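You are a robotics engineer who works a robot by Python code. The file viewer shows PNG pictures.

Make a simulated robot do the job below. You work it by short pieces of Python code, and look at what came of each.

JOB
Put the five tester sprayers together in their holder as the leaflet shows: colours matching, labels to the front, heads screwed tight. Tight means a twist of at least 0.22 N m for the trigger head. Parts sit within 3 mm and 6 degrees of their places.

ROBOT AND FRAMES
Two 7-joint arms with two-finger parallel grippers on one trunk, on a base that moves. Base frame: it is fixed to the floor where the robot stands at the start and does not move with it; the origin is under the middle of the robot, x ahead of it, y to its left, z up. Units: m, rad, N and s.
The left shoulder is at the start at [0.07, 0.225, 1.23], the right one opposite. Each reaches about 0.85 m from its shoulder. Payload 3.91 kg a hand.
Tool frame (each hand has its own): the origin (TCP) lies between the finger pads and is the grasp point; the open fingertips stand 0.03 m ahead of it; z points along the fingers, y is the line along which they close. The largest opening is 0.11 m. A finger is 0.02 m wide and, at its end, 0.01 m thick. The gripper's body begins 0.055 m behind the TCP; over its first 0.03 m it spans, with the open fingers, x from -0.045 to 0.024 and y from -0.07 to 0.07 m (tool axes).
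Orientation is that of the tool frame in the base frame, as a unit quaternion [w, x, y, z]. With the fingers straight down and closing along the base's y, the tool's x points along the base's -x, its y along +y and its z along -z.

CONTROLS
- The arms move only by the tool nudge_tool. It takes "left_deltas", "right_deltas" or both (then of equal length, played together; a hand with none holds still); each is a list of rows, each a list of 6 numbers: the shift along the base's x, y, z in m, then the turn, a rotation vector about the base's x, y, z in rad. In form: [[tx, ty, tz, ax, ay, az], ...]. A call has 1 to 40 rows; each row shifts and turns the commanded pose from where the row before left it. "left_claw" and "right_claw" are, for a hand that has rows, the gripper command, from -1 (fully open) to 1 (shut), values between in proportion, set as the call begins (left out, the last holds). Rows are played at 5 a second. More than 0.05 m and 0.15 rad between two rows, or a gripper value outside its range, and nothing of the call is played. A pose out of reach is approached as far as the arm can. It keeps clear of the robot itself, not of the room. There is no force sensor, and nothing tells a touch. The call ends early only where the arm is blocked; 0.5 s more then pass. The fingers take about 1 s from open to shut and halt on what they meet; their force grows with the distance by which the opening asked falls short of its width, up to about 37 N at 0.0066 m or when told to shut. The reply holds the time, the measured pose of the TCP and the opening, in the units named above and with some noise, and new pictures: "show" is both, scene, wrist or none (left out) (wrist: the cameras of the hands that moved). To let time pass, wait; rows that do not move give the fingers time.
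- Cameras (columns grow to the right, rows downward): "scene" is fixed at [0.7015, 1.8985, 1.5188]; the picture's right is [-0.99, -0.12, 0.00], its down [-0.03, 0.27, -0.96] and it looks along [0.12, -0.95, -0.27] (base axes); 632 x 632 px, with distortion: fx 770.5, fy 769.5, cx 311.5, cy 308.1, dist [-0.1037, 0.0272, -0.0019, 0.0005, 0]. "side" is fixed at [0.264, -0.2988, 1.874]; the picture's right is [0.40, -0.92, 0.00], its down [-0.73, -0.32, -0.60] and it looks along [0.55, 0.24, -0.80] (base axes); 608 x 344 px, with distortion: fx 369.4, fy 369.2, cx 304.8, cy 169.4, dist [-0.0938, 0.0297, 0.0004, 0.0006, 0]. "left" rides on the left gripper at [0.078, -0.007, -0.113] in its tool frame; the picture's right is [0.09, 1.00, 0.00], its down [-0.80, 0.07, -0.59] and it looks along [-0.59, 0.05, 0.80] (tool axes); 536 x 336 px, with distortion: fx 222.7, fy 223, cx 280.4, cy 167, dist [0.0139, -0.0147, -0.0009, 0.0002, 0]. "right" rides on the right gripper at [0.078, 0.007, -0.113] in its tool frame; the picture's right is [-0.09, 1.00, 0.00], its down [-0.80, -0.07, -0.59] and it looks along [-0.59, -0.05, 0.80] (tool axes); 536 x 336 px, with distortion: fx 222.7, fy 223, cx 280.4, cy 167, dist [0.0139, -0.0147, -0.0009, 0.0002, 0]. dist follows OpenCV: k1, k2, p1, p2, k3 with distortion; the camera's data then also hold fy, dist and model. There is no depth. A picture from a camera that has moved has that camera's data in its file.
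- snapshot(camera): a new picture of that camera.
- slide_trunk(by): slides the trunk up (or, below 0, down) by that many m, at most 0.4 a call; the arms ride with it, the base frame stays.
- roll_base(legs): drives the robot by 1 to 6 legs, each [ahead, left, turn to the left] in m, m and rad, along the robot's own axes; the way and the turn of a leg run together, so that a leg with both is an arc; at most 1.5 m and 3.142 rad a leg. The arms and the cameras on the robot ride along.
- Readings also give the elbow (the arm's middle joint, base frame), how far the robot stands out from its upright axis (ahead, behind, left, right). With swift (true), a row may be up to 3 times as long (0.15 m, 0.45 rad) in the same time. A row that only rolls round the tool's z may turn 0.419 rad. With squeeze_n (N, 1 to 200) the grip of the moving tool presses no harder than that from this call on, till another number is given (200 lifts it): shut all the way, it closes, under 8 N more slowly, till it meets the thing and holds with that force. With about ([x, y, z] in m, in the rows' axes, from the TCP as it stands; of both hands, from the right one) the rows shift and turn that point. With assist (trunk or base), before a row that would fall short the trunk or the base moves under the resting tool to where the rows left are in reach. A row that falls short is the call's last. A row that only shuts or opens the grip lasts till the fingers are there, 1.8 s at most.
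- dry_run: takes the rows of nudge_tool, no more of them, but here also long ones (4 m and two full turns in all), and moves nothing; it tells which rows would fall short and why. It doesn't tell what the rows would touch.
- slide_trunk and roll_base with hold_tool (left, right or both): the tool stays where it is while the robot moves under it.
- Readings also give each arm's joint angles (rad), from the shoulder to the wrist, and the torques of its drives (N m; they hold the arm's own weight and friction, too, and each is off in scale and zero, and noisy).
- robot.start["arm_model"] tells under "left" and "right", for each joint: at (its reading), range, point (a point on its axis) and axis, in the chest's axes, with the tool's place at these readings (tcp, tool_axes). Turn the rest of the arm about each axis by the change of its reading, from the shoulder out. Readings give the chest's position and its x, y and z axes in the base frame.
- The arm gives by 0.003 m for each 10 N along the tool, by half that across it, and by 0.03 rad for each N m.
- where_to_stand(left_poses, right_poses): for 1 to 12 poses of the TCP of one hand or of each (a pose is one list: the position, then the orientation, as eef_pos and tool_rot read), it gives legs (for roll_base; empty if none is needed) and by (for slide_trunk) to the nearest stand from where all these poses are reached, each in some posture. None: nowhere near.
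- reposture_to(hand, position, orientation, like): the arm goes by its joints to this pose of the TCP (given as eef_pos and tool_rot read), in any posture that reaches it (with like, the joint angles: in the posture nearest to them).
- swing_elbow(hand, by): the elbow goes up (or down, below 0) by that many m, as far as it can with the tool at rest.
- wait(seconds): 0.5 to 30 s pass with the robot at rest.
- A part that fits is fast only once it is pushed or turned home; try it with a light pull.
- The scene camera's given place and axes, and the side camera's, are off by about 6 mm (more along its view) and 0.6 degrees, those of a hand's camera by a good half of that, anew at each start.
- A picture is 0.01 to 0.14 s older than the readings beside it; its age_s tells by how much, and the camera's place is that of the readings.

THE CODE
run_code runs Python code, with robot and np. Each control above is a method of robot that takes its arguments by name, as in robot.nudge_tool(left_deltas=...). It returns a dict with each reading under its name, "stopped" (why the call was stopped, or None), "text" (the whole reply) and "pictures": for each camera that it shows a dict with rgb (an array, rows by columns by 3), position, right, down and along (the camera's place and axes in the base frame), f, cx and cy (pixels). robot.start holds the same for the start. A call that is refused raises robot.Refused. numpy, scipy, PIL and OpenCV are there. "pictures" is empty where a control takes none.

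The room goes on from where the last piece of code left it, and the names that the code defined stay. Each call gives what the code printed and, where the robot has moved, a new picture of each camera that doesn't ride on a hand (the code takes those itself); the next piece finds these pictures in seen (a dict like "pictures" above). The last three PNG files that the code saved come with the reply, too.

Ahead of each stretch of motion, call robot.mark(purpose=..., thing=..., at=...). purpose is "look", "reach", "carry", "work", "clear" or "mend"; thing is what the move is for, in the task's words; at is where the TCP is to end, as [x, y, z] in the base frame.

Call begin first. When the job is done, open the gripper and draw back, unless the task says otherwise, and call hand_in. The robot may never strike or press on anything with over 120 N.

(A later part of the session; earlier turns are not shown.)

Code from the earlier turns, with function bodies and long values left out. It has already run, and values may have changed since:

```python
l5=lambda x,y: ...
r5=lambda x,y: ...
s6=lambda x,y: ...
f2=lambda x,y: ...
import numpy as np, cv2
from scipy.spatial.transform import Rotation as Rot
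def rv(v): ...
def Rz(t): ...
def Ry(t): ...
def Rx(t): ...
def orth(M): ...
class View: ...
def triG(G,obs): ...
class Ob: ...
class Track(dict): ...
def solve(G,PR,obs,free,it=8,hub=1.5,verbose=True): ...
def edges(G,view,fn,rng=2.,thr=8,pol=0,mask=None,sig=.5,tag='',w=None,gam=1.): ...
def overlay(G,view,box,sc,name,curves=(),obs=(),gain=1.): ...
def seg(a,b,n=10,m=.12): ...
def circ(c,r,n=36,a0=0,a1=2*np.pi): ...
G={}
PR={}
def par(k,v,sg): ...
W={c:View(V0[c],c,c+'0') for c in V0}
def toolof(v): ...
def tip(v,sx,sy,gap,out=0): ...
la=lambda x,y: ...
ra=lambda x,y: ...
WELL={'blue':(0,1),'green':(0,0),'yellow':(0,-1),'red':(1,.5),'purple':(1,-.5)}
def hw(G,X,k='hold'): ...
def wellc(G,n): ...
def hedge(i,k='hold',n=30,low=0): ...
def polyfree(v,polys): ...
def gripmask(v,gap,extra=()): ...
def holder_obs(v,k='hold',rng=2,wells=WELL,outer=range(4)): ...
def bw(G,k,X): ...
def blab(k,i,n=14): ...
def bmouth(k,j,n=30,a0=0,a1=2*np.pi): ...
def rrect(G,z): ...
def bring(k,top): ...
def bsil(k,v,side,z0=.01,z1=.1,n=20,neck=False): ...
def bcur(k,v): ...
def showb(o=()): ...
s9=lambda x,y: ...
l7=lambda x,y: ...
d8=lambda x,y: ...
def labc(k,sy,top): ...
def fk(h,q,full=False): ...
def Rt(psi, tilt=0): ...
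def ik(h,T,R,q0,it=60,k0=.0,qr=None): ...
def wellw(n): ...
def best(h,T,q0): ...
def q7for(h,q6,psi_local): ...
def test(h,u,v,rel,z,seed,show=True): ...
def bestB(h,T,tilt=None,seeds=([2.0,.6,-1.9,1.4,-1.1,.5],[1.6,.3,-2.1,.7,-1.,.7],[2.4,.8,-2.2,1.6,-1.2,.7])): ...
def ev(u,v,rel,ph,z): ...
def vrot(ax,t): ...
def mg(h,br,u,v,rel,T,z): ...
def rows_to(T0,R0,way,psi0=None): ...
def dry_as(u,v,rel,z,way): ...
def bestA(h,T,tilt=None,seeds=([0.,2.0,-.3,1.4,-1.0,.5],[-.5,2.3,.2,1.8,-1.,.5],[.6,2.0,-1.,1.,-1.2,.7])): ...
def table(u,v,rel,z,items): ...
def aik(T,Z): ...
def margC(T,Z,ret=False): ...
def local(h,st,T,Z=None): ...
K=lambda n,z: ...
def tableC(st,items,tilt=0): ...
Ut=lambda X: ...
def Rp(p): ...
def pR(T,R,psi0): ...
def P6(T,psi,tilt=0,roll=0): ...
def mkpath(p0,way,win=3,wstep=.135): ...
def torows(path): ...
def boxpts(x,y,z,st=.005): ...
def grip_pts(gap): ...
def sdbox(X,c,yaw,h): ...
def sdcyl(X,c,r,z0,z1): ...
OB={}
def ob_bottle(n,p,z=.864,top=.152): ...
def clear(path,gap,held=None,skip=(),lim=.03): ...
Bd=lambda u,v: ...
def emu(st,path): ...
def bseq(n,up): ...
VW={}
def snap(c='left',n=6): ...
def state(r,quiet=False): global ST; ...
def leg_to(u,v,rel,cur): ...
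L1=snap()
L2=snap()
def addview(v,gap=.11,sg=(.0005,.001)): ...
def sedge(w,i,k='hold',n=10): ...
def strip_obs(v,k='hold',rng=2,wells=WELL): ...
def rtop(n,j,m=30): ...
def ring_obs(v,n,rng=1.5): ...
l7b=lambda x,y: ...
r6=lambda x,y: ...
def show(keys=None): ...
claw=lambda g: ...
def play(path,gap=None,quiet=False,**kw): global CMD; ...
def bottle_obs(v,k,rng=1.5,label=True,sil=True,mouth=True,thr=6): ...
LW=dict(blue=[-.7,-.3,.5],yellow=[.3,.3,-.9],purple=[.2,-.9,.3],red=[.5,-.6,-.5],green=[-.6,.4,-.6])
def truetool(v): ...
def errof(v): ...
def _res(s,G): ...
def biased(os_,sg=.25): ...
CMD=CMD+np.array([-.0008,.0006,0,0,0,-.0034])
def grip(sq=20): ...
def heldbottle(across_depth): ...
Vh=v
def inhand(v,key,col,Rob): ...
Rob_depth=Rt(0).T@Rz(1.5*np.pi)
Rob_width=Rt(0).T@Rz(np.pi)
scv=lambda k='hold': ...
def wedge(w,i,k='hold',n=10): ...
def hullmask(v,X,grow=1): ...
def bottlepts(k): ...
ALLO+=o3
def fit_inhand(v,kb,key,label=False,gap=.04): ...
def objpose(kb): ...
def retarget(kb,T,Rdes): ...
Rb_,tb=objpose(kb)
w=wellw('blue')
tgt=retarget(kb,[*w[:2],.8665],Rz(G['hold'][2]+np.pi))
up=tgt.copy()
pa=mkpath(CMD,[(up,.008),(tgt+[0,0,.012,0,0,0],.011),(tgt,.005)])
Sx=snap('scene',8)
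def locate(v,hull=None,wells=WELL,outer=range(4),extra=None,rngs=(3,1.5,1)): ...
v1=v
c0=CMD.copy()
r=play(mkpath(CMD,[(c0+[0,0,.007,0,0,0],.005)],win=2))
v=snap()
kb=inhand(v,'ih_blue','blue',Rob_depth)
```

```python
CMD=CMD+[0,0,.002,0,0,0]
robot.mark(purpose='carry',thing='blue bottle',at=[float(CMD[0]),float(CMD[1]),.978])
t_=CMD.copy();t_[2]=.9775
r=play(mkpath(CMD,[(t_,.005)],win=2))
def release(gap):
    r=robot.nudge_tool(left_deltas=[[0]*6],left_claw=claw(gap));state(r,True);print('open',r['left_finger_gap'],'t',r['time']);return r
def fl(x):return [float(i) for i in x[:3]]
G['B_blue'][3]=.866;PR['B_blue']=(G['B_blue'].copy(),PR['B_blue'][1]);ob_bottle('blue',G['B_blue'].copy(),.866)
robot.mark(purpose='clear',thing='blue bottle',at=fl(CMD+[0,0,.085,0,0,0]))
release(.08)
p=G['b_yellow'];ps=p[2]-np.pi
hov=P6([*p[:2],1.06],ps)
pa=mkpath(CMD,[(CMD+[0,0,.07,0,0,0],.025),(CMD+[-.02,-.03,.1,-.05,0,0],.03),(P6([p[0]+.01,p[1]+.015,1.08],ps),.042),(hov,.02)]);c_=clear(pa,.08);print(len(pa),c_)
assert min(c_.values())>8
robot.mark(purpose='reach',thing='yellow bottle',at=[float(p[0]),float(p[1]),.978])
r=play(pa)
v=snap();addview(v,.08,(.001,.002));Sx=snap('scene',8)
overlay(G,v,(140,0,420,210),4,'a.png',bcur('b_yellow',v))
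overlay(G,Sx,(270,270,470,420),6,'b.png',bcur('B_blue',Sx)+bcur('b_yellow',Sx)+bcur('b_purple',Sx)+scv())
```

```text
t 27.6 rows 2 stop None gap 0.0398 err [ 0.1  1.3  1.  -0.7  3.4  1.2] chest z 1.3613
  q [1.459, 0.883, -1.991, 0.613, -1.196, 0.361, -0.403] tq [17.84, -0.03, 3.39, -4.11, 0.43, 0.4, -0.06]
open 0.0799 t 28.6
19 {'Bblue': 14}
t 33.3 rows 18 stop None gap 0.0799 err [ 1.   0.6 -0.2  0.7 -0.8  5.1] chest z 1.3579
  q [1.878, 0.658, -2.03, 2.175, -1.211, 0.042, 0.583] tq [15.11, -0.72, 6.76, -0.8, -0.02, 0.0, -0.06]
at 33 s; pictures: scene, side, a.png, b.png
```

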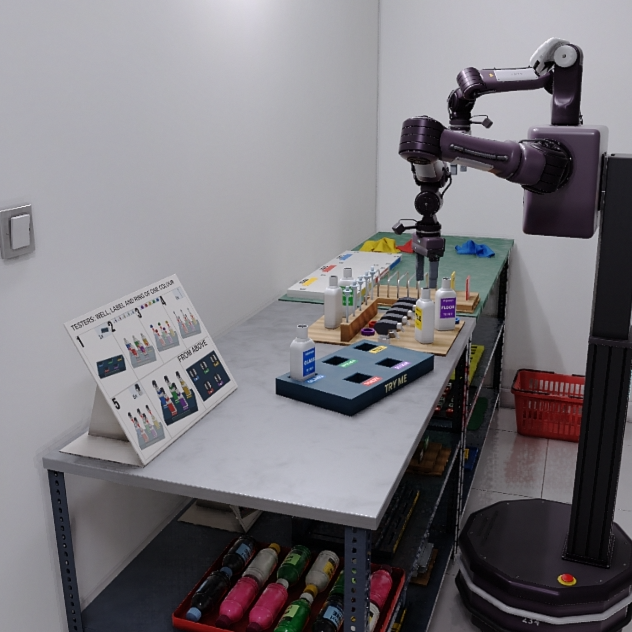

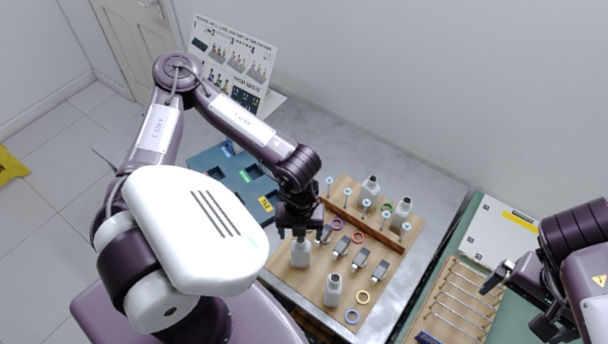

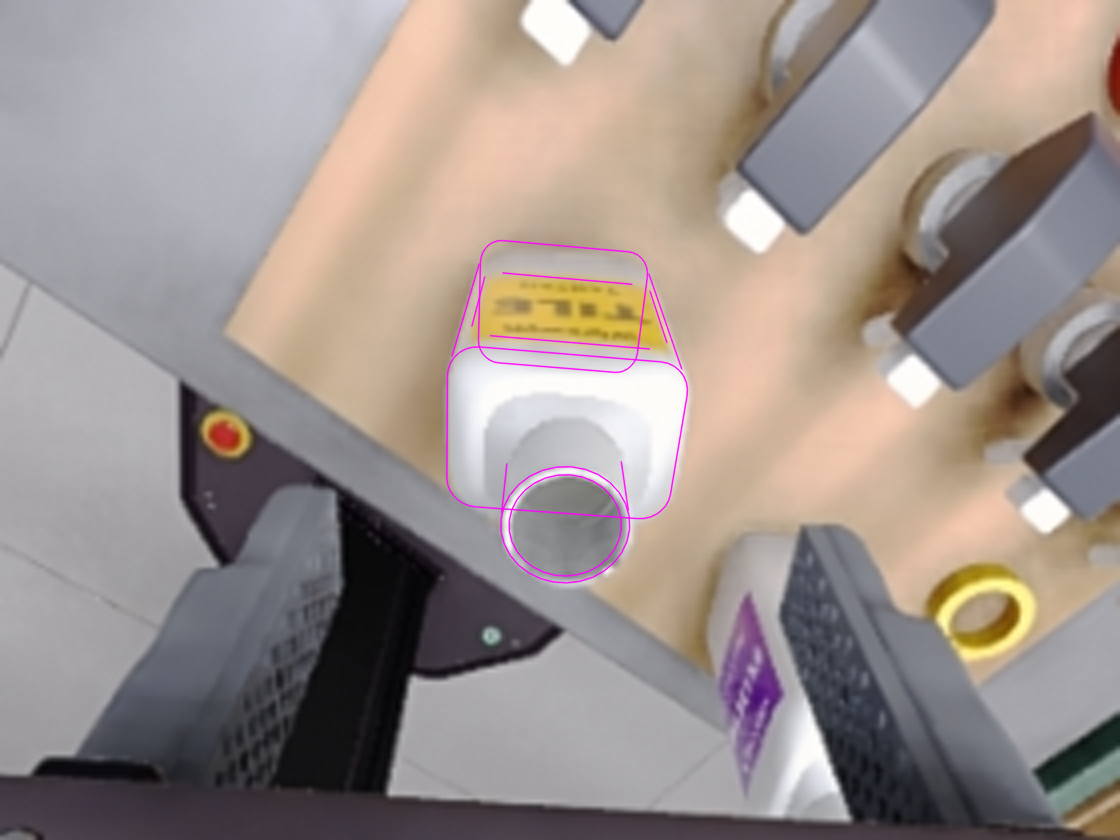

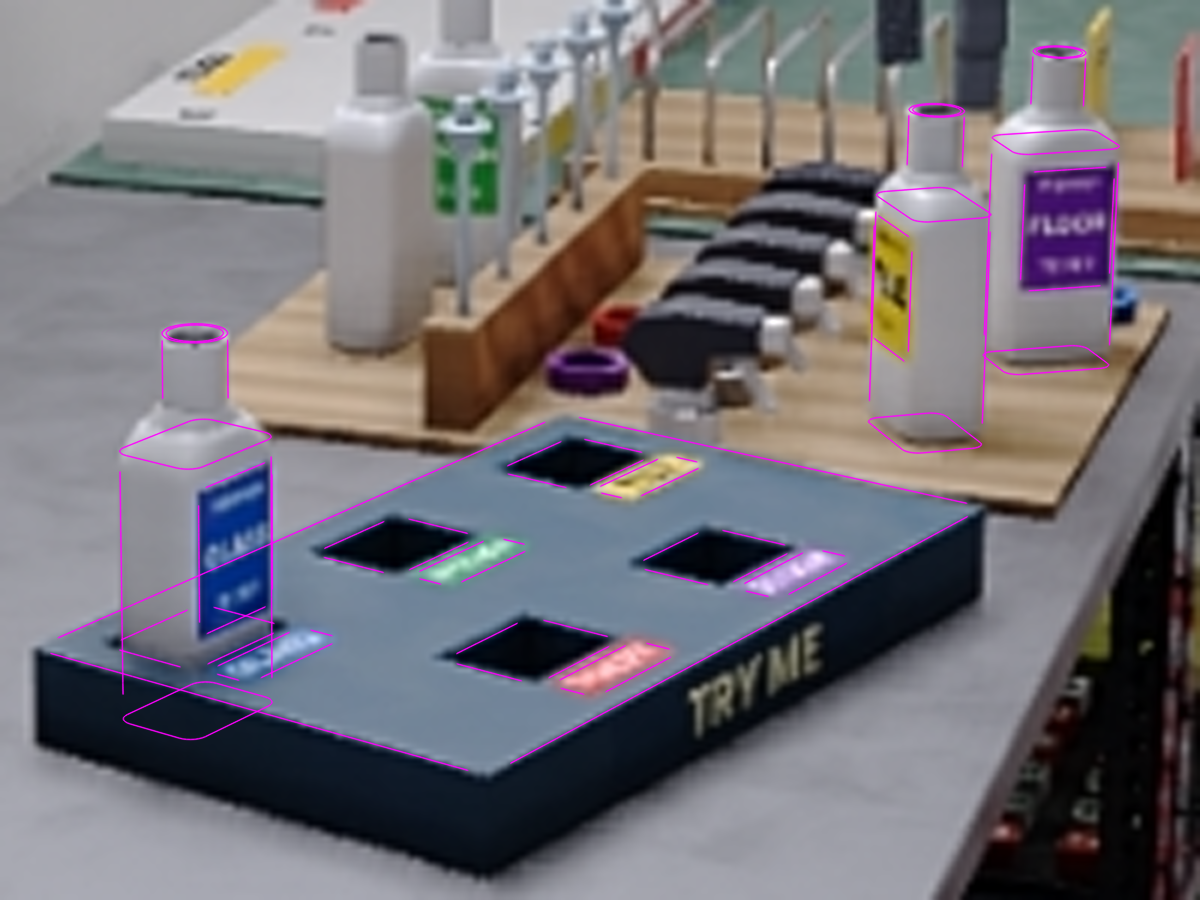

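```python
def pickfit(v,k,label=True):
    PR[k]=(G[k].copy(),np.array([.0006,.0006,.03]))
    for rr in(2,1):
        o=biased(bottle_obs(v,k,rr,label=label));solve(G,PR,o,['v_'+v.name,k,'e_'+v.name],verbose=False)
    e=errof(v);print(k,G[k],np.degrees(G[k][2]),'err',(e*1000).round(1),'rms %.2f'%np.sqrt(np.mean(np.concatenate([x.res(G) for x in o])**2)),[(x.tag,len(x.uv)) for x in o]);return e,o
def descend_grip(k,e,dps=np.pi,z=.978):
    p=G[k];ps=p[2]-dps;ps+=2*np.pi*np.round((CMD[3]-ps)/(2*np.pi));e=e*[1,1,.5,.5,.5,.5]
    t_=P6([*p[:2],z],ps)-e
    pb=mkpath(CMD,[(t_+[0,0,.055,0,0,0],.02),(t_,.02)]);print(clear(pb,ST['left_finger_gap']))
    r=play(pb);z0=(r['m'][2]+t_[2]+e[2]+.001)/2-G['bz'][0];grip(20);return z0
e,o=pickfit(v,'b_yellow');ALLO+=o
z0=descend_grip('b_yellow',e);print(z0)
del OB['Byellow']
w=wellw('yellow');psf=G['hold'][2]
pa=mkpath(CMD,[(CMD+[0,0,.03,0,0,0],.02),(P6([.66,-.085,1.06],CMD[3]+.4),.03),(P6([.77,.02,1.055],psf-.3),.04),(P6([*w[:2],1.027],psf),.02)])
c_=clear(pa,.054,heldbottle(0));print(len(pa),c_)
assert min(x for k_,x in c_.items() if k_!='*board')>8
robot.mark(purpose='carry',thing='yellow bottle',at=[float(w[0]),float(w[1]),.978])
r=play(pa)
def wellhover(n,Rob,z0,label):
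    global kb,v
    v=snap();addview(v,ST['left_finger_gap'],(.001,.002))
    par('ih_'+n,np.zeros(6),[.001,.0003,.0007,.002,.004,.002]);kb=inhand(v,'ih_'+n,n,Rob);kb.z0=z0
    for m in WELL:
        if 'B_'+m in G:hullmask(v,bottlepts('B_'+m),2)
    o=locate(v,bottlepts(kb),extra=lambda rr:sum([edges(G,v,wedge(w_,i),rng=rr,thr=10,tag='w'+w_+str(i),sig=.4) for w_ in WELL if 'B_'+w_ not in G for i in range(4)],[]))
    oi=fit_inhand(v,kb,'ih_'+n,label)
    Rb_,tb=objpose(kb);w=wellw(n);print('bottom-well',(tb-w)*1000,Rot.from_matrix(Rb_@Rz(G['hold'][2]+np.pi).T).as_rotvec()*1000)
    overlay(G,v,(110,0,450,210),4,'a.png',bcur(kb,v)+scv(),o+oi);return o
o=wellhover('yellow',Rob_width,z0,True);ALLO+=o
```

```text
b_yellow [ 0.6504 -0.1204  0.3959] 22.681608495995622 err [ 0.4  1.  -0.9  0.7  1.   6.2] rms 0.31 [('mo', 46), ('lab0', 14), ('lab1', 14), ('lab2', 14), ('lab3', 14), ('sil', 20), ('sil', 5)]
{'Byellow': 12, 'H1': 18, 'H2': 29}
t 35.1 rows 7 stop None gap 0.0799 err [ 0.3 -0.6  0.2  2.   1.1  1.7] chest z 1.3615
  q [1.681, 0.586, -2.133, 2.04, -1.079, -0.138, 0.531] tq [15.07, -0.88, 6.27, 1.01, 0.1, -0.13, -0.06]
gap 0.0561 t 36.6 [15.78, -0.97, 6.38, 1.54, -0.06, 0.06, -0.06]
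0.1145672065934058
21 {'H1': 19, '*H0': 8, '*H1': 14, '*holder': 18, '*board': 2}
Traceback (most recent call last):
  File "code41", line 18, in <module>
    assert min(x for k_,x in c_.items() if k_!='*board')>8
           ^^^^^^^^^^^^^^^^^^^^^^^^^^^^^^^^^^^^^^^^^^^^^^^
AssertionError
at 37 s; pictures: scene, side
```

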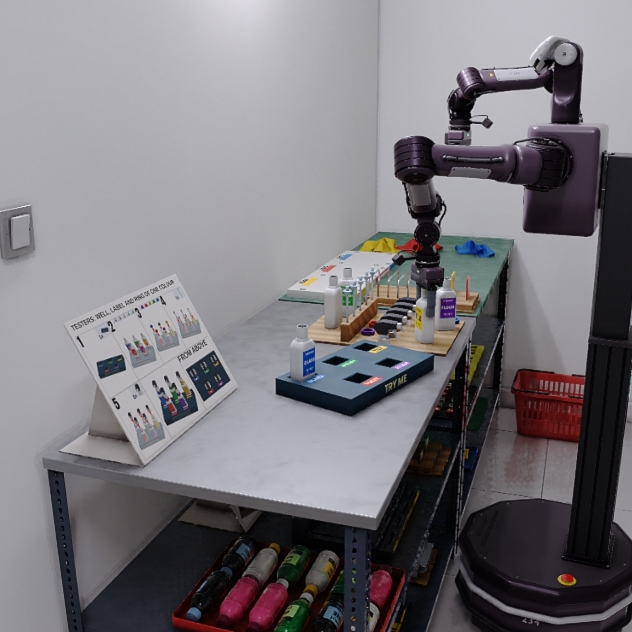

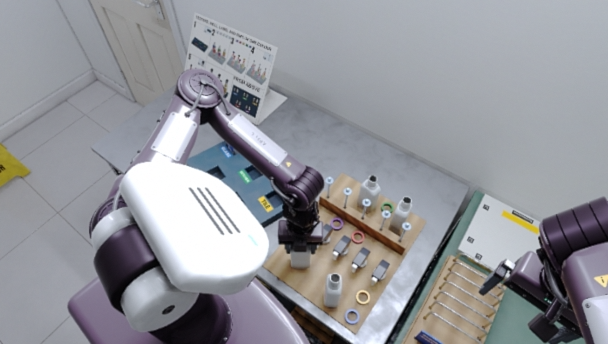

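```python
pa=mkpath(CMD,[(CMD+[0,0,.03,0,0,0],.02),(P6([.652,-.075,1.062],CMD[3]+.45),.03),(P6([.70,-.005,1.065],CMD[3]+1.1),.04),(P6([.785,.03,1.05],psf-.2),.04),(P6([*w[:2],1.027],psf),.02)])
c_=clear(pa,.054,heldbottle(0));print(len(pa),c_)
assert min(x for k_,x in c_.items() if k_!='*board')>10
robot.mark(purpose='carry',thing='yellow bottle',at=[float(w[0]),float(w[1]),.978])
r=play(pa)
def wellhover(n,Rob,z0,label):
    global kb,v
    v=snap();addview(v,ST['left_finger_gap'],(.001,.002))
    par('ih_'+n,np.zeros(6),[.001,.0003,.0007,.002,.004,.002]);kb=inhand(v,'ih_'+n,n,Rob);kb.z0=z0
    for m in WELL:
        if 'B_'+m in G:hullmask(v,bottlepts('B_'+m),2)
    o=locate(v,bottlepts(kb),extra=lambda rr:sum([edges(G,v,wedge(w_,i),rng=rr,thr=10,tag='w'+w_+str(i),sig=.4) for w_ in WELL if 'B_'+w_ not in G for i in range(4)],[]))
    oi=fit_inhand(v,kb,'ih_'+n,label)
    Rb_,tb=objpose(kb);w=wellw(n);print('bottom-well',(tb-w)*1000,Rot.from_matrix(Rb_@Rz(G['hold'][2]+np.pi).T).as_rotvec()*1000)
    overlay(G,v,(110,0,450,210),4,'a.png',bcur(kb,v)+scv(),o+oi);return o
o=wellhover('yellow',Rob_width,z0,True);ALLO+=o
```

```text
21 {'H1': 19, '*H0': 20, '*H1': 15, '*holder': 18, '*board': 2}
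t 41.6 rows 20 stop None gap 0.0561 err [-0.6 -0.9 -2.1  1.9 -3.   2.8] chest z 1.3573
  q [1.768, 1.033, -2.051, 1.749, -1.251, 0.042, 2.047] tq [15.59, -1.49, 7.91, -0.22, -0.04, -0.03, -0.02]
view left18 n 143 rms 0.32 corr [-0.6 -0.4 -1.8  3.6 -1.   0.6] err [-1.4 -0.4 -0.9  2.3  0.4  3. ]
ih_yellow [ 0.0413  0.2718  1.2409 -3.0901  0.8221  0.4913] [0.1495 0.0695 0.2338 1.2217 1.5716 1.8912]
bottom-well [-0.9833  0.4428 12.8853] [ 5.4699 -2.7583  1.8526]
at 42 s; pictures: scene, side, a.png
```

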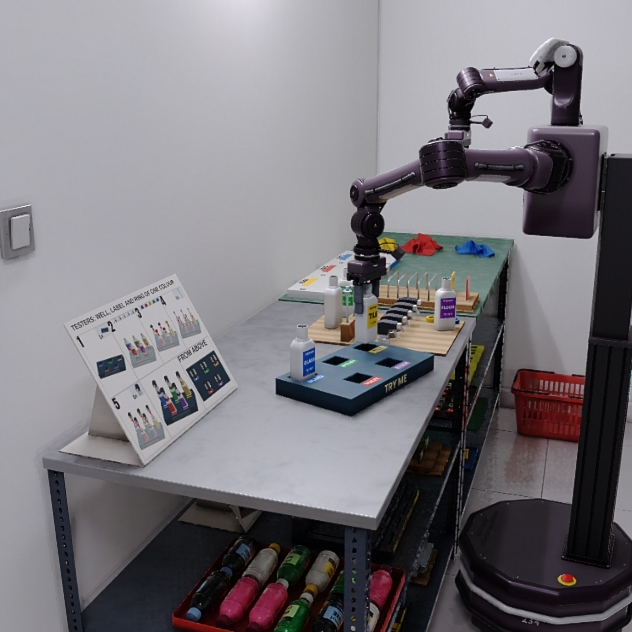

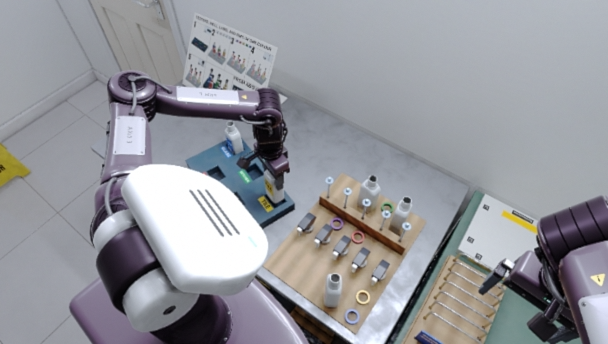

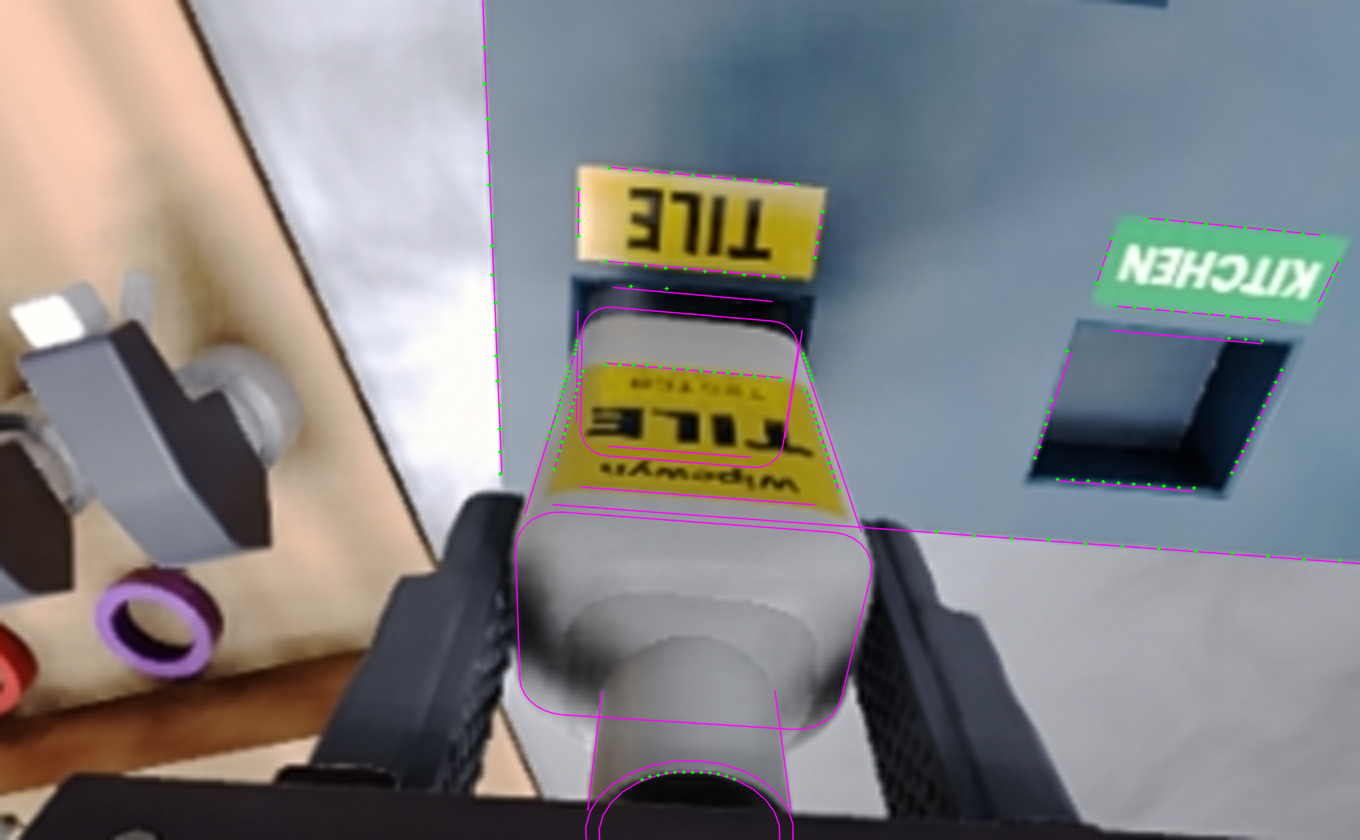

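```python
def insert(n,zb=.8645):
    w=wellw(n);tgt=retarget(kb,[*w[:2],zb],Rz(G['hold'][2]+np.pi));up=tgt+[0,0,.038,0,0,0]
    r=play(mkpath(CMD,[(up,.008),(tgt+[0,0,.012,0,0,0],.011),(tgt,.005)]))
    v=snap();addview(v,ST['left_finger_gap'],(.001,.002));k2=inhand(v,'ih_'+n,n,kb_Rob);k2.z0=kb.z0
    for m in WELL:
        if 'B_'+m in G:hullmask(v,bottlepts('B_'+m),2)
    locate(v,bottlepts(k2));fit_inhand(v,k2,'ih_'+n,kb_Rob is Rob_width)
    Rb_,tb=objpose(k2);print('bottom',tb,(tb-w)*1000,Rot.from_matrix(Rb_@Rz(G['hold'][2]+np.pi).T).as_rotvec()*1000)
    par('B_'+n,[tb[0],tb[1],np.arctan2(Rb_[1,0],Rb_[0,0]),.866],[.001,.001,.02,.001]);ob_bottle(n,G['B_'+n].copy(),.866)
    return tb
kb_Rob=Rob_width;tb=insert('yellow');assert tb[2]<.868
robot.mark(purpose='clear',thing='yellow bottle',at=fl(CMD+[0,0,.085,0,0,0]))
release(.08)
p=G['b_purple'];ps=p[2]-np.pi
hov=P6([*p[:2],1.06],ps)
pa=mkpath(CMD,[(CMD+[0,0,.07,0,0,0],.025),(CMD+[-.02,-.03,.095,-.05,0,0],.03),(P6([p[0]+.01,p[1]+.015,1.075],ps),.042),(hov,.02)]);c_=clear(pa,.08);print(len(pa),c_)
assert min(c_.values())>8
robot.mark(purpose='reach',thing='purple bottle',at=[float(p[0]),float(p[1]),.978])
r=play(pa)
v=snap();addview(v,.08,(.001,.002))
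e,o=pickfit(v,'b_purple');ALLO+=o
overlay(G,v,(140,0,420,210),4,'a.png',bcur('b_purple',v),o)
```

```text
t 43.4 rows 8 stop None gap 0.0561 err [-0.9  0.1 -0.1  4.1 -0.8  2.2] chest z 1.3586
  q [1.669, 1.0, -2.084, 1.682, -1.134, 0.007, 2.021] tq [15.87, -1.96, 7.9, -0.23, 0.15, -0.06, -0.01]
view left19 n 75 rms 0.16 corr [ 0.1 -0.7 -1.1  2.3 -2.1 -1.3] err [-1.5  0.  -0.   4.1  2.3  3.4]
ih_yellow [ 0.1931  0.2451  1.0431 -3.3446  1.7209  0.1487] [0.15   0.0704 0.2343 1.2532 1.5831 1.8955]
bottom [0.8014 0.0352 0.8655] [ -0.0744   0.5039 -31.9376] [ 0.0252 -1.2012  2.0778]
open 0.0802 t 44.4
16 {'Bpurple': 26, 'Byellow': 13}
t 48.5 rows 15 stop None gap 0.0802 err [ 0.1 -0.1 -0.2 -2.9 -5.6  1.1] chest z 1.3597
  q [1.827, 0.199, -1.929, 1.997, -1.194, 0.105, 2.423] tq [15.06, 1.6, 6.94, -1.05, 0.03, 0.03, -0.07]
b_purple [ 0.5909 -0.2384  1.9027] 109.01713523300428 err [ 0.5  0.2 -1.  -3.8 -1.   3.6] rms 0.23 [('mo', 48), ('lab0', 14), ('lab1', 14), ('lab2', 14), ('lab3', 14), ('sil', 19), ('sil', 4)]
at 48 s; pictures: scene, side, a.png
```

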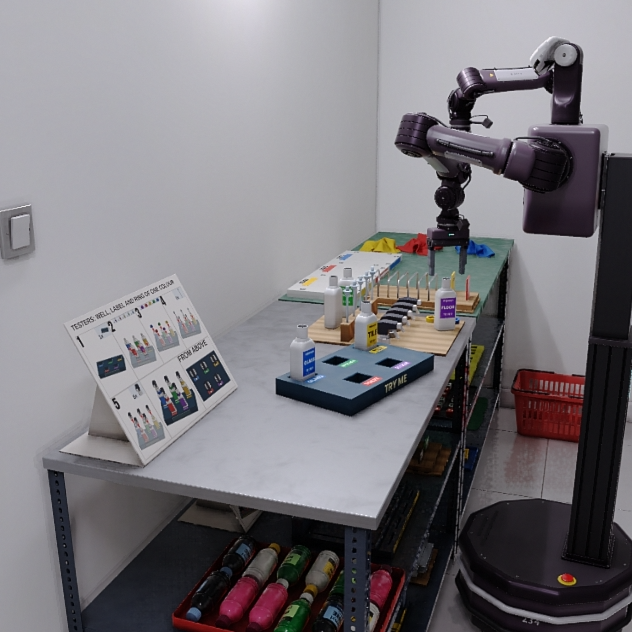

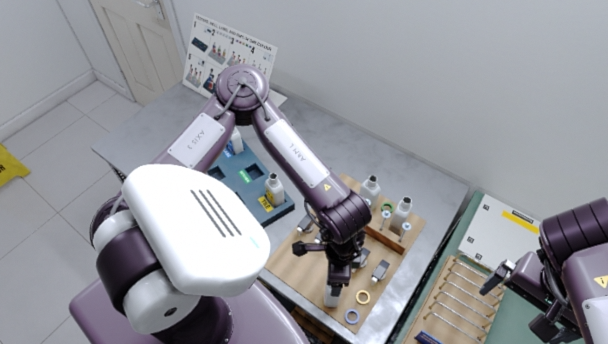

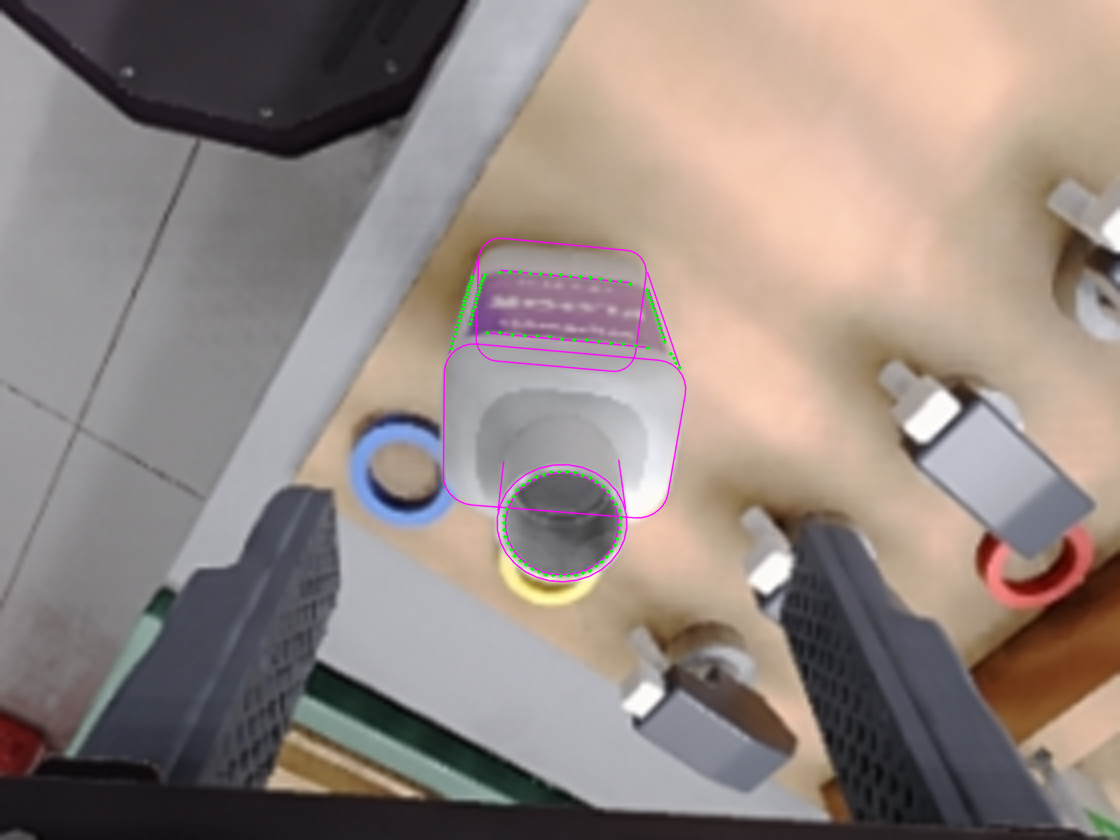

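```python
z0=descend_grip('b_purple',e);print(z0)
del OB['Bpurple']
w=wellw('purple');psf=G['hold'][2]
pa=mkpath(CMD,[(CMD+[0,0,.025,0,0,0],.02),(P6([.61,-.17,1.04],CMD[3]+.15),.03),(P6([.665,.02,1.045],psf-.2),.042),(P6([.73,.135,1.04],psf),.04),(P6([*w[:2],1.027],psf),.02)])
c_=clear(pa,.056,heldbottle(0));print(len(pa),c_)
assert min(x for k_,x in c_.items() if k_!='*board')>10
robot.mark(purpose='carry',thing='purple bottle',at=[float(w[0]),float(w[1]),.978])
r=play(pa)
o=wellhover('purple',Rob_width,z0,True);ALLO+=o
```

```text
{'Bpurple': 12}
t 50.2 rows 7 stop None gap 0.0802 err [-1.  -0.4 -0.4 -2.8  1.4 -0.1] chest z 1.3594
  q [1.669, 0.143, -2.07, 1.887, -1.077, -0.056, 2.347] tq [16.1, 0.62, 6.87, 0.92, 0.01, 0.02, -0.03]
gap 0.0562 t 52.0 [14.88, 0.62, 6.27, 1.21, 0.02, 0.19, -0.05]
0.11427091894628105
16 {'*holder': 18, '*board': 2}
t 55.5 rows 15 stop None gap 0.0562 err [-0.7  1.5  0.1 -2.5 -1.2 -0.1] chest z 1.357
  q [1.988, 1.477, -2.236, 1.951, -1.325, -0.058, 1.801] tq [9.29, -5.29, 7.5, 0.96, 0.12, -0.04, -0.02]
view left21 n 137 rms 0.35 corr [ 0.2  1.1 -0.3 -1.4 -1.   3.8] err [ 0.1  1.   0.3  0.1 -1.7 -1.2]
ih_purple [-0.5882  0.1518  0.9914 -1.055   1.9648  0.4005] [0.1833 0.0789 0.3654 1.3727 3.0343 1.897 ]
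bottom-well [ 0.3439  1.038  14.622 ] [ 1.7487  3.2522 -0.3271]
at 55 s; pictures: scene, side, a.png
```

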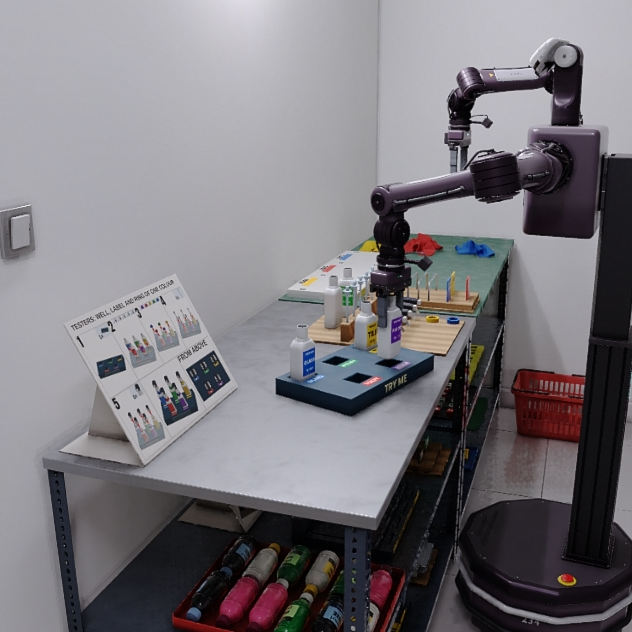

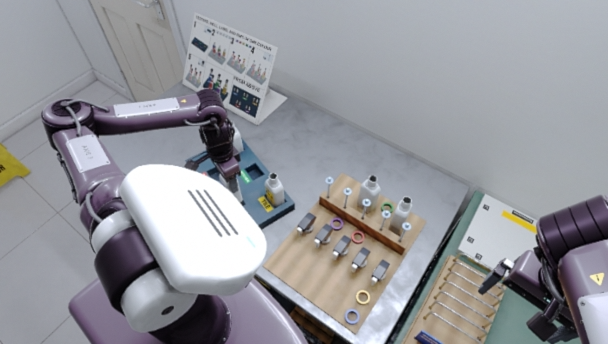

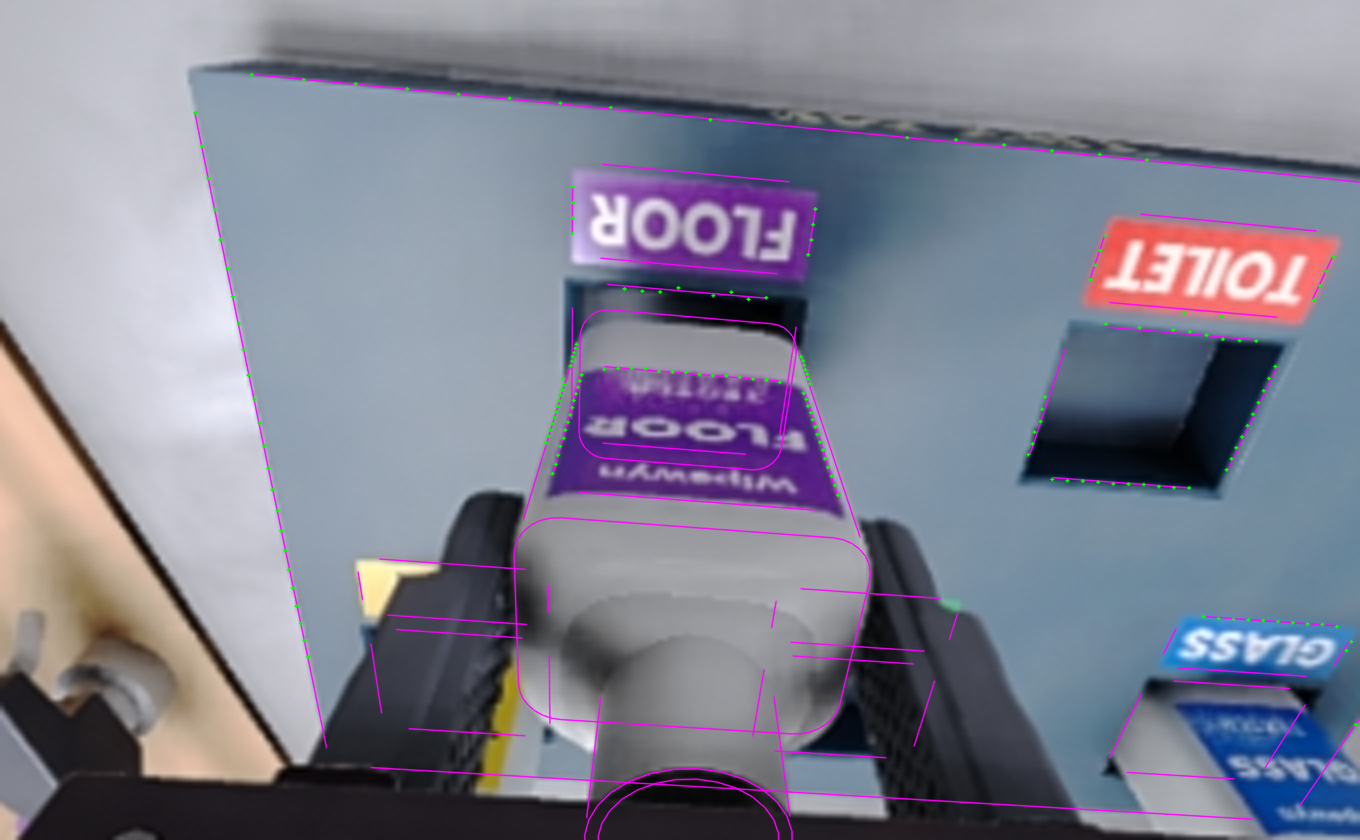

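```python
ALLO=[x for x in ALLO if x.view is not v]
SW=dict(blue=[-.7,0,.7],yellow=[.5,.3,-.8],purple=[.3,-.9,.3],red=[.7,-.5,-.5],green=[-.4,.7,-.5])
def strip_obs(v,k='hold',rng=2,wells=WELL):
    return sum([edges(G,v,sedge(w,i,k),rng=rng,thr=4,tag='s'+w+str(i),sig=.25,w=SW[w],pol=SGN) for w in wells for i in range(4)],[])
for SGN in(1,-1):
    o=strip_obs(v,rng=3,wells=('purple','red'));print(SGN,[(x.tag,len(x.uv),x.res(G).mean().round(2)) for x in o])
overlay(G,v,(240,5,460,130),7,'a.png',scv(),gain=1.3)
```

```text
1 [('spurple0', 4, np.float64(-0.23)), ('spurple1', 7, np.float64(-2.48)), ('spurple2', 4, np.float64(-1.65)), ('spurple3', 10, np.float64(0.83)), ('sred0', 4, np.float64(0.08)), ('sred1', 10, np.float64(-1.64)), ('sred2', 4, np.float64(-0.25)), ('sred3', 10, np.float64(1.04))]
-1 []
at 55 s; pictures: a.png
```

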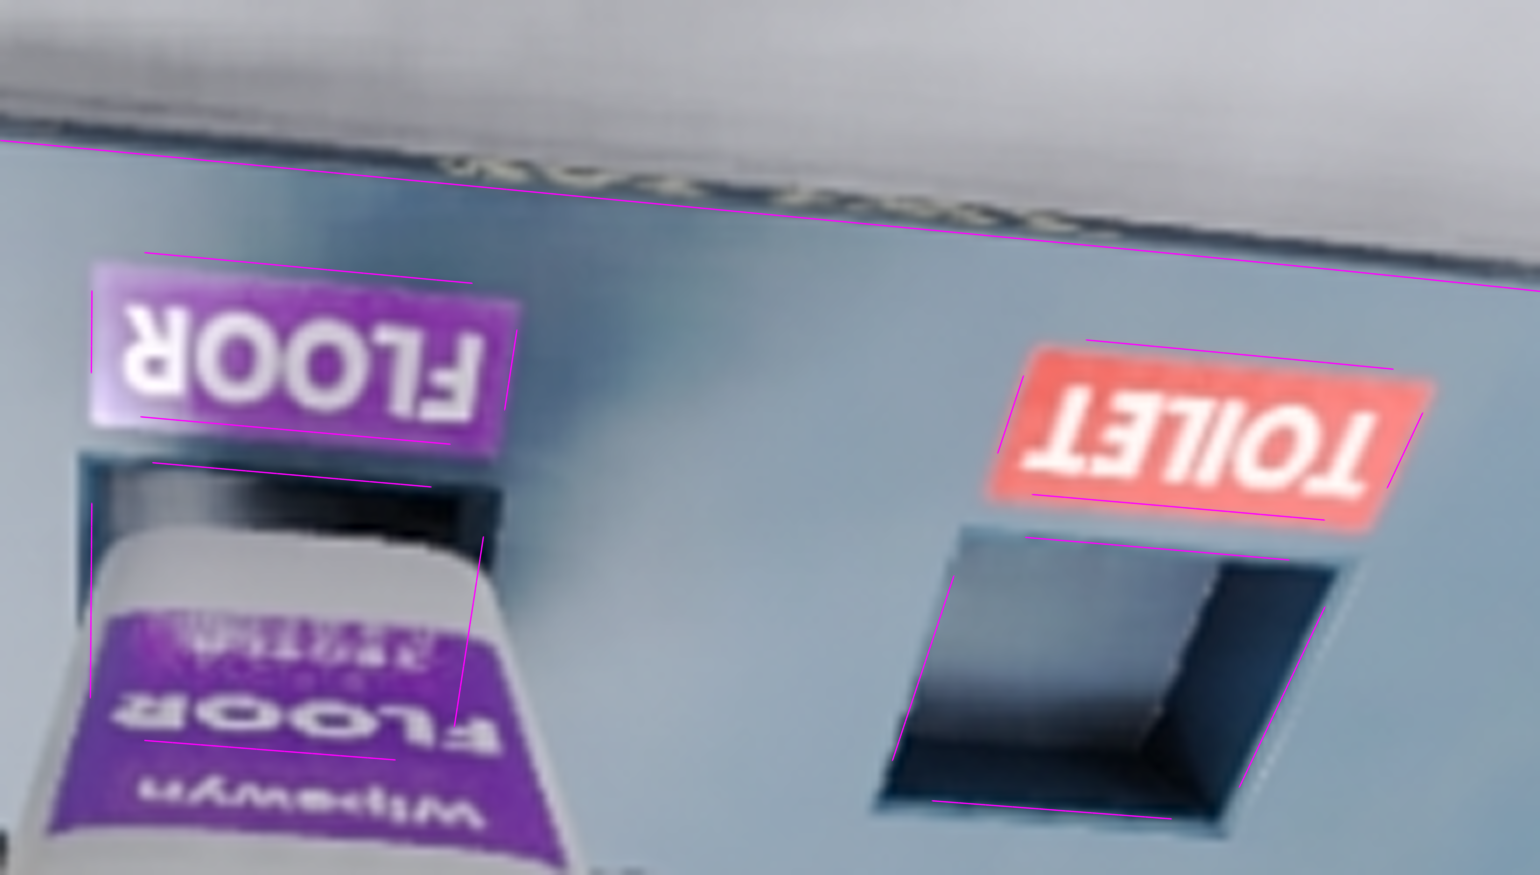

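```python
SGN=1
par('stripz',.0005,.001)
def sedge(w,i,k='hold',n=10):
    def fn(G):
        u0,u1,hv=G['strip'];z=G['stripz'][0];C=[(u0,hv,z),(u1,hv,z),(u1,-hv,z),(u0,-hv,z)]
        return hw(G,wellc(G,w)+seg(C[i],C[(i+1)%4],n if i%2 else 4,.12 if i%2 else .25),k)
    return fn
def strip_obs(v,k='hold',rng=2,wells=WELL):
    return sum([edges(G,v,sedge(w,i,k),rng=rng,thr=8,tag='s'+w+str(i),sig=.3) for w in wells for i in range(4)],[])
ishold=lambda o:(o.tag[:1] in'sw' and o.tag[1:-1] in WELL) or (o.tag[:1]=='h' and o.tag[1:].isdigit())
HV=[(W['left'],('purple',)),(L1,('yellow','green')),(L2,('yellow','green')),(Vh,('red',)),(VW['left12'],('red',)),(VW['left18'],('green',)),(VW['left19'],('green',)),(v,('red',))]
ALLO=[o for o in ALLO if not(ishold(o) and o.view.cam=='left')]
for k in PR:
    if k.startswith('v_'):PR[k]=(np.zeros(6),np.array([.0009]*3+[.0018]*3))
for rr in(2.5,1.5,1):
    o3=[]
    for vv,ws in HV:
        o3+=holder_obs(vv,rng=min(rr,1.5),wells=())+strip_obs(vv,rng=rr if vv is v else min(rr,1.5))
        for w_ in ws:
            for i in range(4):o3+=edges(G,vv,wedge(w_,i),rng=min(rr,1.5),thr=10,tag='w'+w_+str(i),sig=.6)
    SD=solve(G,PR,ALLO+o3,[k for k in G if not k.startswith(('ih_','B_'))],verbose=False)
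ALLO+=o3
show(['cam_left','v_left','hold','hz','wrow','wdim','strip','hdim','bz','bh','lab','bdim'])
print([(x.tag,len(x.uv),float(x.res(G).mean().round(2))) for x in o3 if x.view is v])
def fit_inhand(v,kb,key,label=False,gap=.04):
    fr=v.free;v.free=None
    for rr in(3,1.5,1):
        o=[]
        for sd in(-1,1):o+=edges(G,v,bsil(kb,v,sd,.012,.07),rng=min(rr,1.5),thr=5,tag='sil',sig=.4)
        am=np.arctan2(*(v.pose(G)[1]-bw(G,kb,[[0,0,0]])[0])[1::-1]);ax=bw(G,kb,[[0,0,0],[1,0,0]]);am-=np.arctan2(*(ax[1]-ax[0])[1::-1])
        o+=edges(G,v,bmouth(kb,0,12,am-.5,am+.5),rng=rr,thr=6,tag='arc',sig=.4)
        if label:
            for i in range(4):o+=edges(G,v,blab(kb,i),rng=min(rr,1.5),tag='lab',sig=.3,thr=5,w=LW[kb.col])
        sd_=solve(G,PR,o,[key],verbose=False)
    v.free=fr;print(key,(G[key]*1000).round(1),[(x.tag,len(x.uv),float(x.res(G).mean().round(2))) for x in o]);return o
PR['ih_purple']=(np.zeros(6),np.array([.0015,.0005,.0015,.003,.006,.002]))
oi=fit_inhand(v,kb,'ih_purple',True)
Rb_,tb=objpose(kb);w=wellw('purple');print('bottom-well',(tb-w)*1000,Rot.from_matrix(Rb_@Rz(G['hold'][2]+np.pi).T).as_rotvec()*1000)
overlay(G,v,(150,0,460,210),4.5,'a.png',bcur(kb,v)+scv(),o3+oi)
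```

```text
cam_left [-0.0003 -0.0028  0.0033  0.0043 -0.     -0.0072] [0.0003 0.0006 0.0008 0.0008 0.0008 0.0009]
hold [ 0.8116  0.1795 -0.5329] [0.0003 0.0003 0.0009]
hz [0.8972] [0.001]
hdim [0.1048 0.1796 0.038 ] [0.0001 0.0002 0.01  ]
wrow [ 0.0649 -0.0449  0.1297] [0.0001 0.0001 0.0001]
wdim [0.021 0.029] [0.0001 0.0001]
bz [0.8641] [0.0012]
bdim [0.019  0.0267 0.0074] [0.0001 0.0001 0.0005]
bh [0.108  0.124  0.1519] [0.01   0.01   0.0008]
lab [0.0223 0.0414 0.0995] [0.0001 0.0008 0.0008]
v_left1 [0.0002 0.0007 0.     0.0006 0.0011 0.0007] [0.0004 0.0005 0.0004 0.0012 0.0009 0.0007]
v_left3 [ 0.0012 -0.0003 -0.0011 -0.0006  0.0017  0.0005] [0.0004 0.0005 0.0004 0.0012 0.0009 0.0007]
v_left0 [ 0.0001  0.0001 -0.0001  0.0002  0.0033  0.    ] [0.0004 0.0004 0.0004 0.001  0.001  0.0008]
strip [-0.027  -0.0471  0.0291] [0.0001 0.0001 0.    ]
v_left5 [-0.0009 -0.0009  0.0019 -0.0011  0.0002  0.0018] [0.0005 0.0004 0.0005 0.0013 0.0013 0.0013]
v_left8 [-0.0001 -0.0005  0.0001 -0.0009 -0.0004 -0.0022] [0.0005 0.0005 0.0005 0.0016 0.0014 0.0014]
v_left9 [0. 0. 0. 0. 0. 0.] [0.0009 0.0009 0.0009 0.0018 0.0018 0.0018]
v_left10 [ 0.0001 -0.0004 -0.0002 -0.0007 -0.0024 -0.0012] [0.0005 0.0005 0.0004 0.0014 0.0013 0.001 ]
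v_left12 [ 0.0005  0.0012 -0.0001  0.0007 -0.0021  0.0003] [0.0005 0.0005 0.0004 0.0013 0.0013 0.001 ]
v_left14 [0. 0. 0. 0. 0. 0.] [0.0009 0.0009 0.0009 0.0018 0.0018 0.0018]
v_left15 [0. 0. 0. 0. 0. 0.] [0.0009 0.0009 0.0009 0.0018 0.0018 0.0018]
v_left16 [-0.0009 -0.001   0.0003  0.0006 -0.0009 -0.0016] [0.0004 0.0004 0.0005 0.0013 0.0014 0.0016]
v_left18 [-0.0005  0.0004 -0.0009  0.0004 -0.0001 -0.0001] [0.0004 0.0005 0.0004 0.0015 0.0012 0.0009]
v_left19 [ 0.0003  0.0001 -0.0007  0.0004 -0.0016 -0.0006] [0.0004 0.0004 0.0004 0.0015 0.0013 0.0009]
v_left20 [-0.0003 -0.0005  0.0009  0.0016 -0.0001  0.0006] [0.0004 0.0004 0.0005 0.0013 0.0014 0.0015]
v_left21 [ 0.0004  0.0007 -0.     -0.0009  0.0015  0.0012] [0.0004 0.0004 0.0004 0.0012 0.0009 0.0008]
stripz [0.0008] [0.0001]
[('h0', 24, 0.09), ('h1', 27, 0.09), ('h2', 23, 0.04), ('sblue0', 3, 0.17), ('sblue1', 10, 0.2), ('sred0', 4, -0.13), ('sred1', 10, -0.16), ('sred2', 4, 0.1), ('sred3', 10, 0.07), ('spurple0', 4, 0.05), ('spurple1', 10, 0.14), ('spurple2', 4, -0.14), ('spurple3', 10, 0.08), ('wred0', 10, -0.38), ('wred1', 4, 0.29), ('wred2', 6, 0.5), ('wred3', 10, -0.19)]
ih_purple [-0.2  0.1  1.5 -3.3 -9.5 -0.1] [('sil', 19, 0.19), ('sil', 7, -0.53), ('arc', 12, 0.26), ('lab', 13, 0.54), ('lab', 14, 0.1), ('lab', 14, -0.04), ('lab', 14, 0.07)]
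bottom-well [ 0.1797  1.1112 13.9415] [-2.77   -8.0423 -3.2211]
at 55 s; pictures: a.png
```

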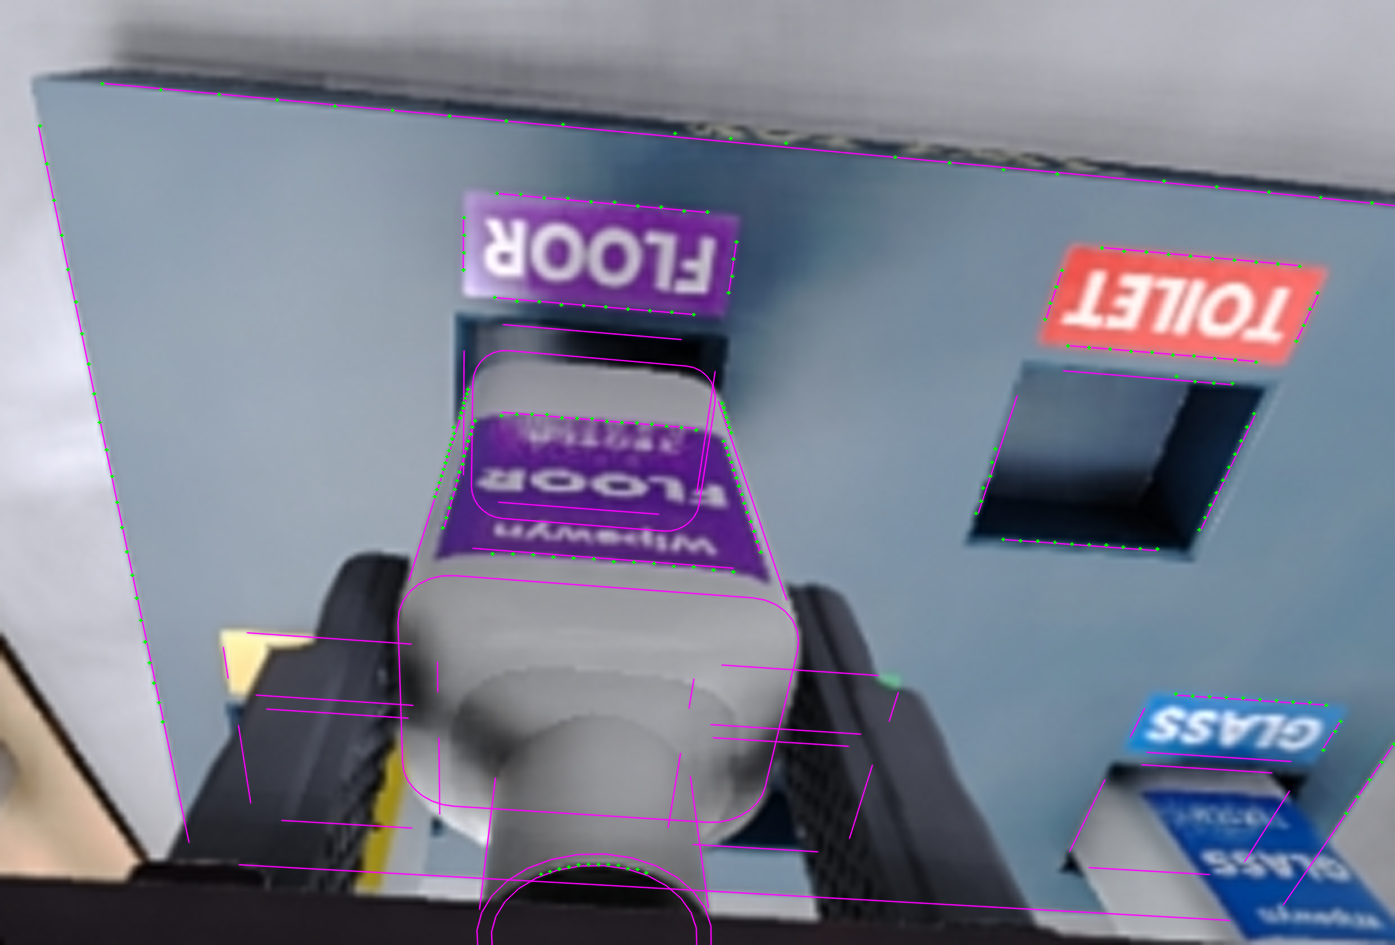

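```python
PR['ih_purple']=(np.zeros(6),np.array([.001,.0003,.0007,.0015,.0015,.002]))
oi=fit_inhand(v,kb,'ih_purple',True)
Rb_,tb=objpose(kb);print('bottom-well',(tb-w)*1000,Rot.from_matrix(Rb_@Rz(G['hold'][2]+np.pi).T).as_rotvec()*1000)
tb=insert('purple',.864);assert tb[2]<.868
robot.mark(purpose='clear',thing='purple bottle',at=fl(CMD+[0,0,.085,0,0,0]))
release(.08)
```

```text
ih_purple [-0.7  0.2  2.1 -1.8 -4.1 -0.1] [('sil', 19, 0.17), ('sil', 7, -0.54), ('arc', 12, 0.47), ('lab', 13, 0.39), ('lab', 14, 0.19), ('lab', 14, -0.22), ('lab', 14, 0.15)]
bottom-well [-0.0433  1.1356 13.3444] [-1.3521 -2.6486 -3.2183]
t 58.1 rows 8 stop None gap 0.0562 err [-1.   0.5  0.2 -5.1 -6.1  3.4] chest z 1.3569
  q [1.859, 1.401, -2.278, 1.892, -1.161, -0.087, 1.801] tq [11.92, -5.04, 8.81, 1.57, 0.85, 0.17, -0.02]
view left22 n 119 rms 0.20 corr [ 0.1  0.6  1.3 -1.7  2.5 -0.1] err [-0.1 -0.4 -0.6 -6.8 -7.4  0.8]
ih_purple [-0.5  0.2  1.7 -2.8 -3.5 -1. ] [('sil', 14, 0.22), ('sil', 20, -0.6), ('arc', 12, 0.5), ('lab', 13, 0.4), ('lab', 14, 0.05), ('lab', 14, -0.21), ('lab', 14, 0.14)]
bottom [0.7394 0.1458 0.8639] [ -0.6591  -0.6215 -33.3526] [ 6.4742  4.1383 -2.4231]
open 0.0799 t 59.0
at 59 s; pictures: scene, side
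```

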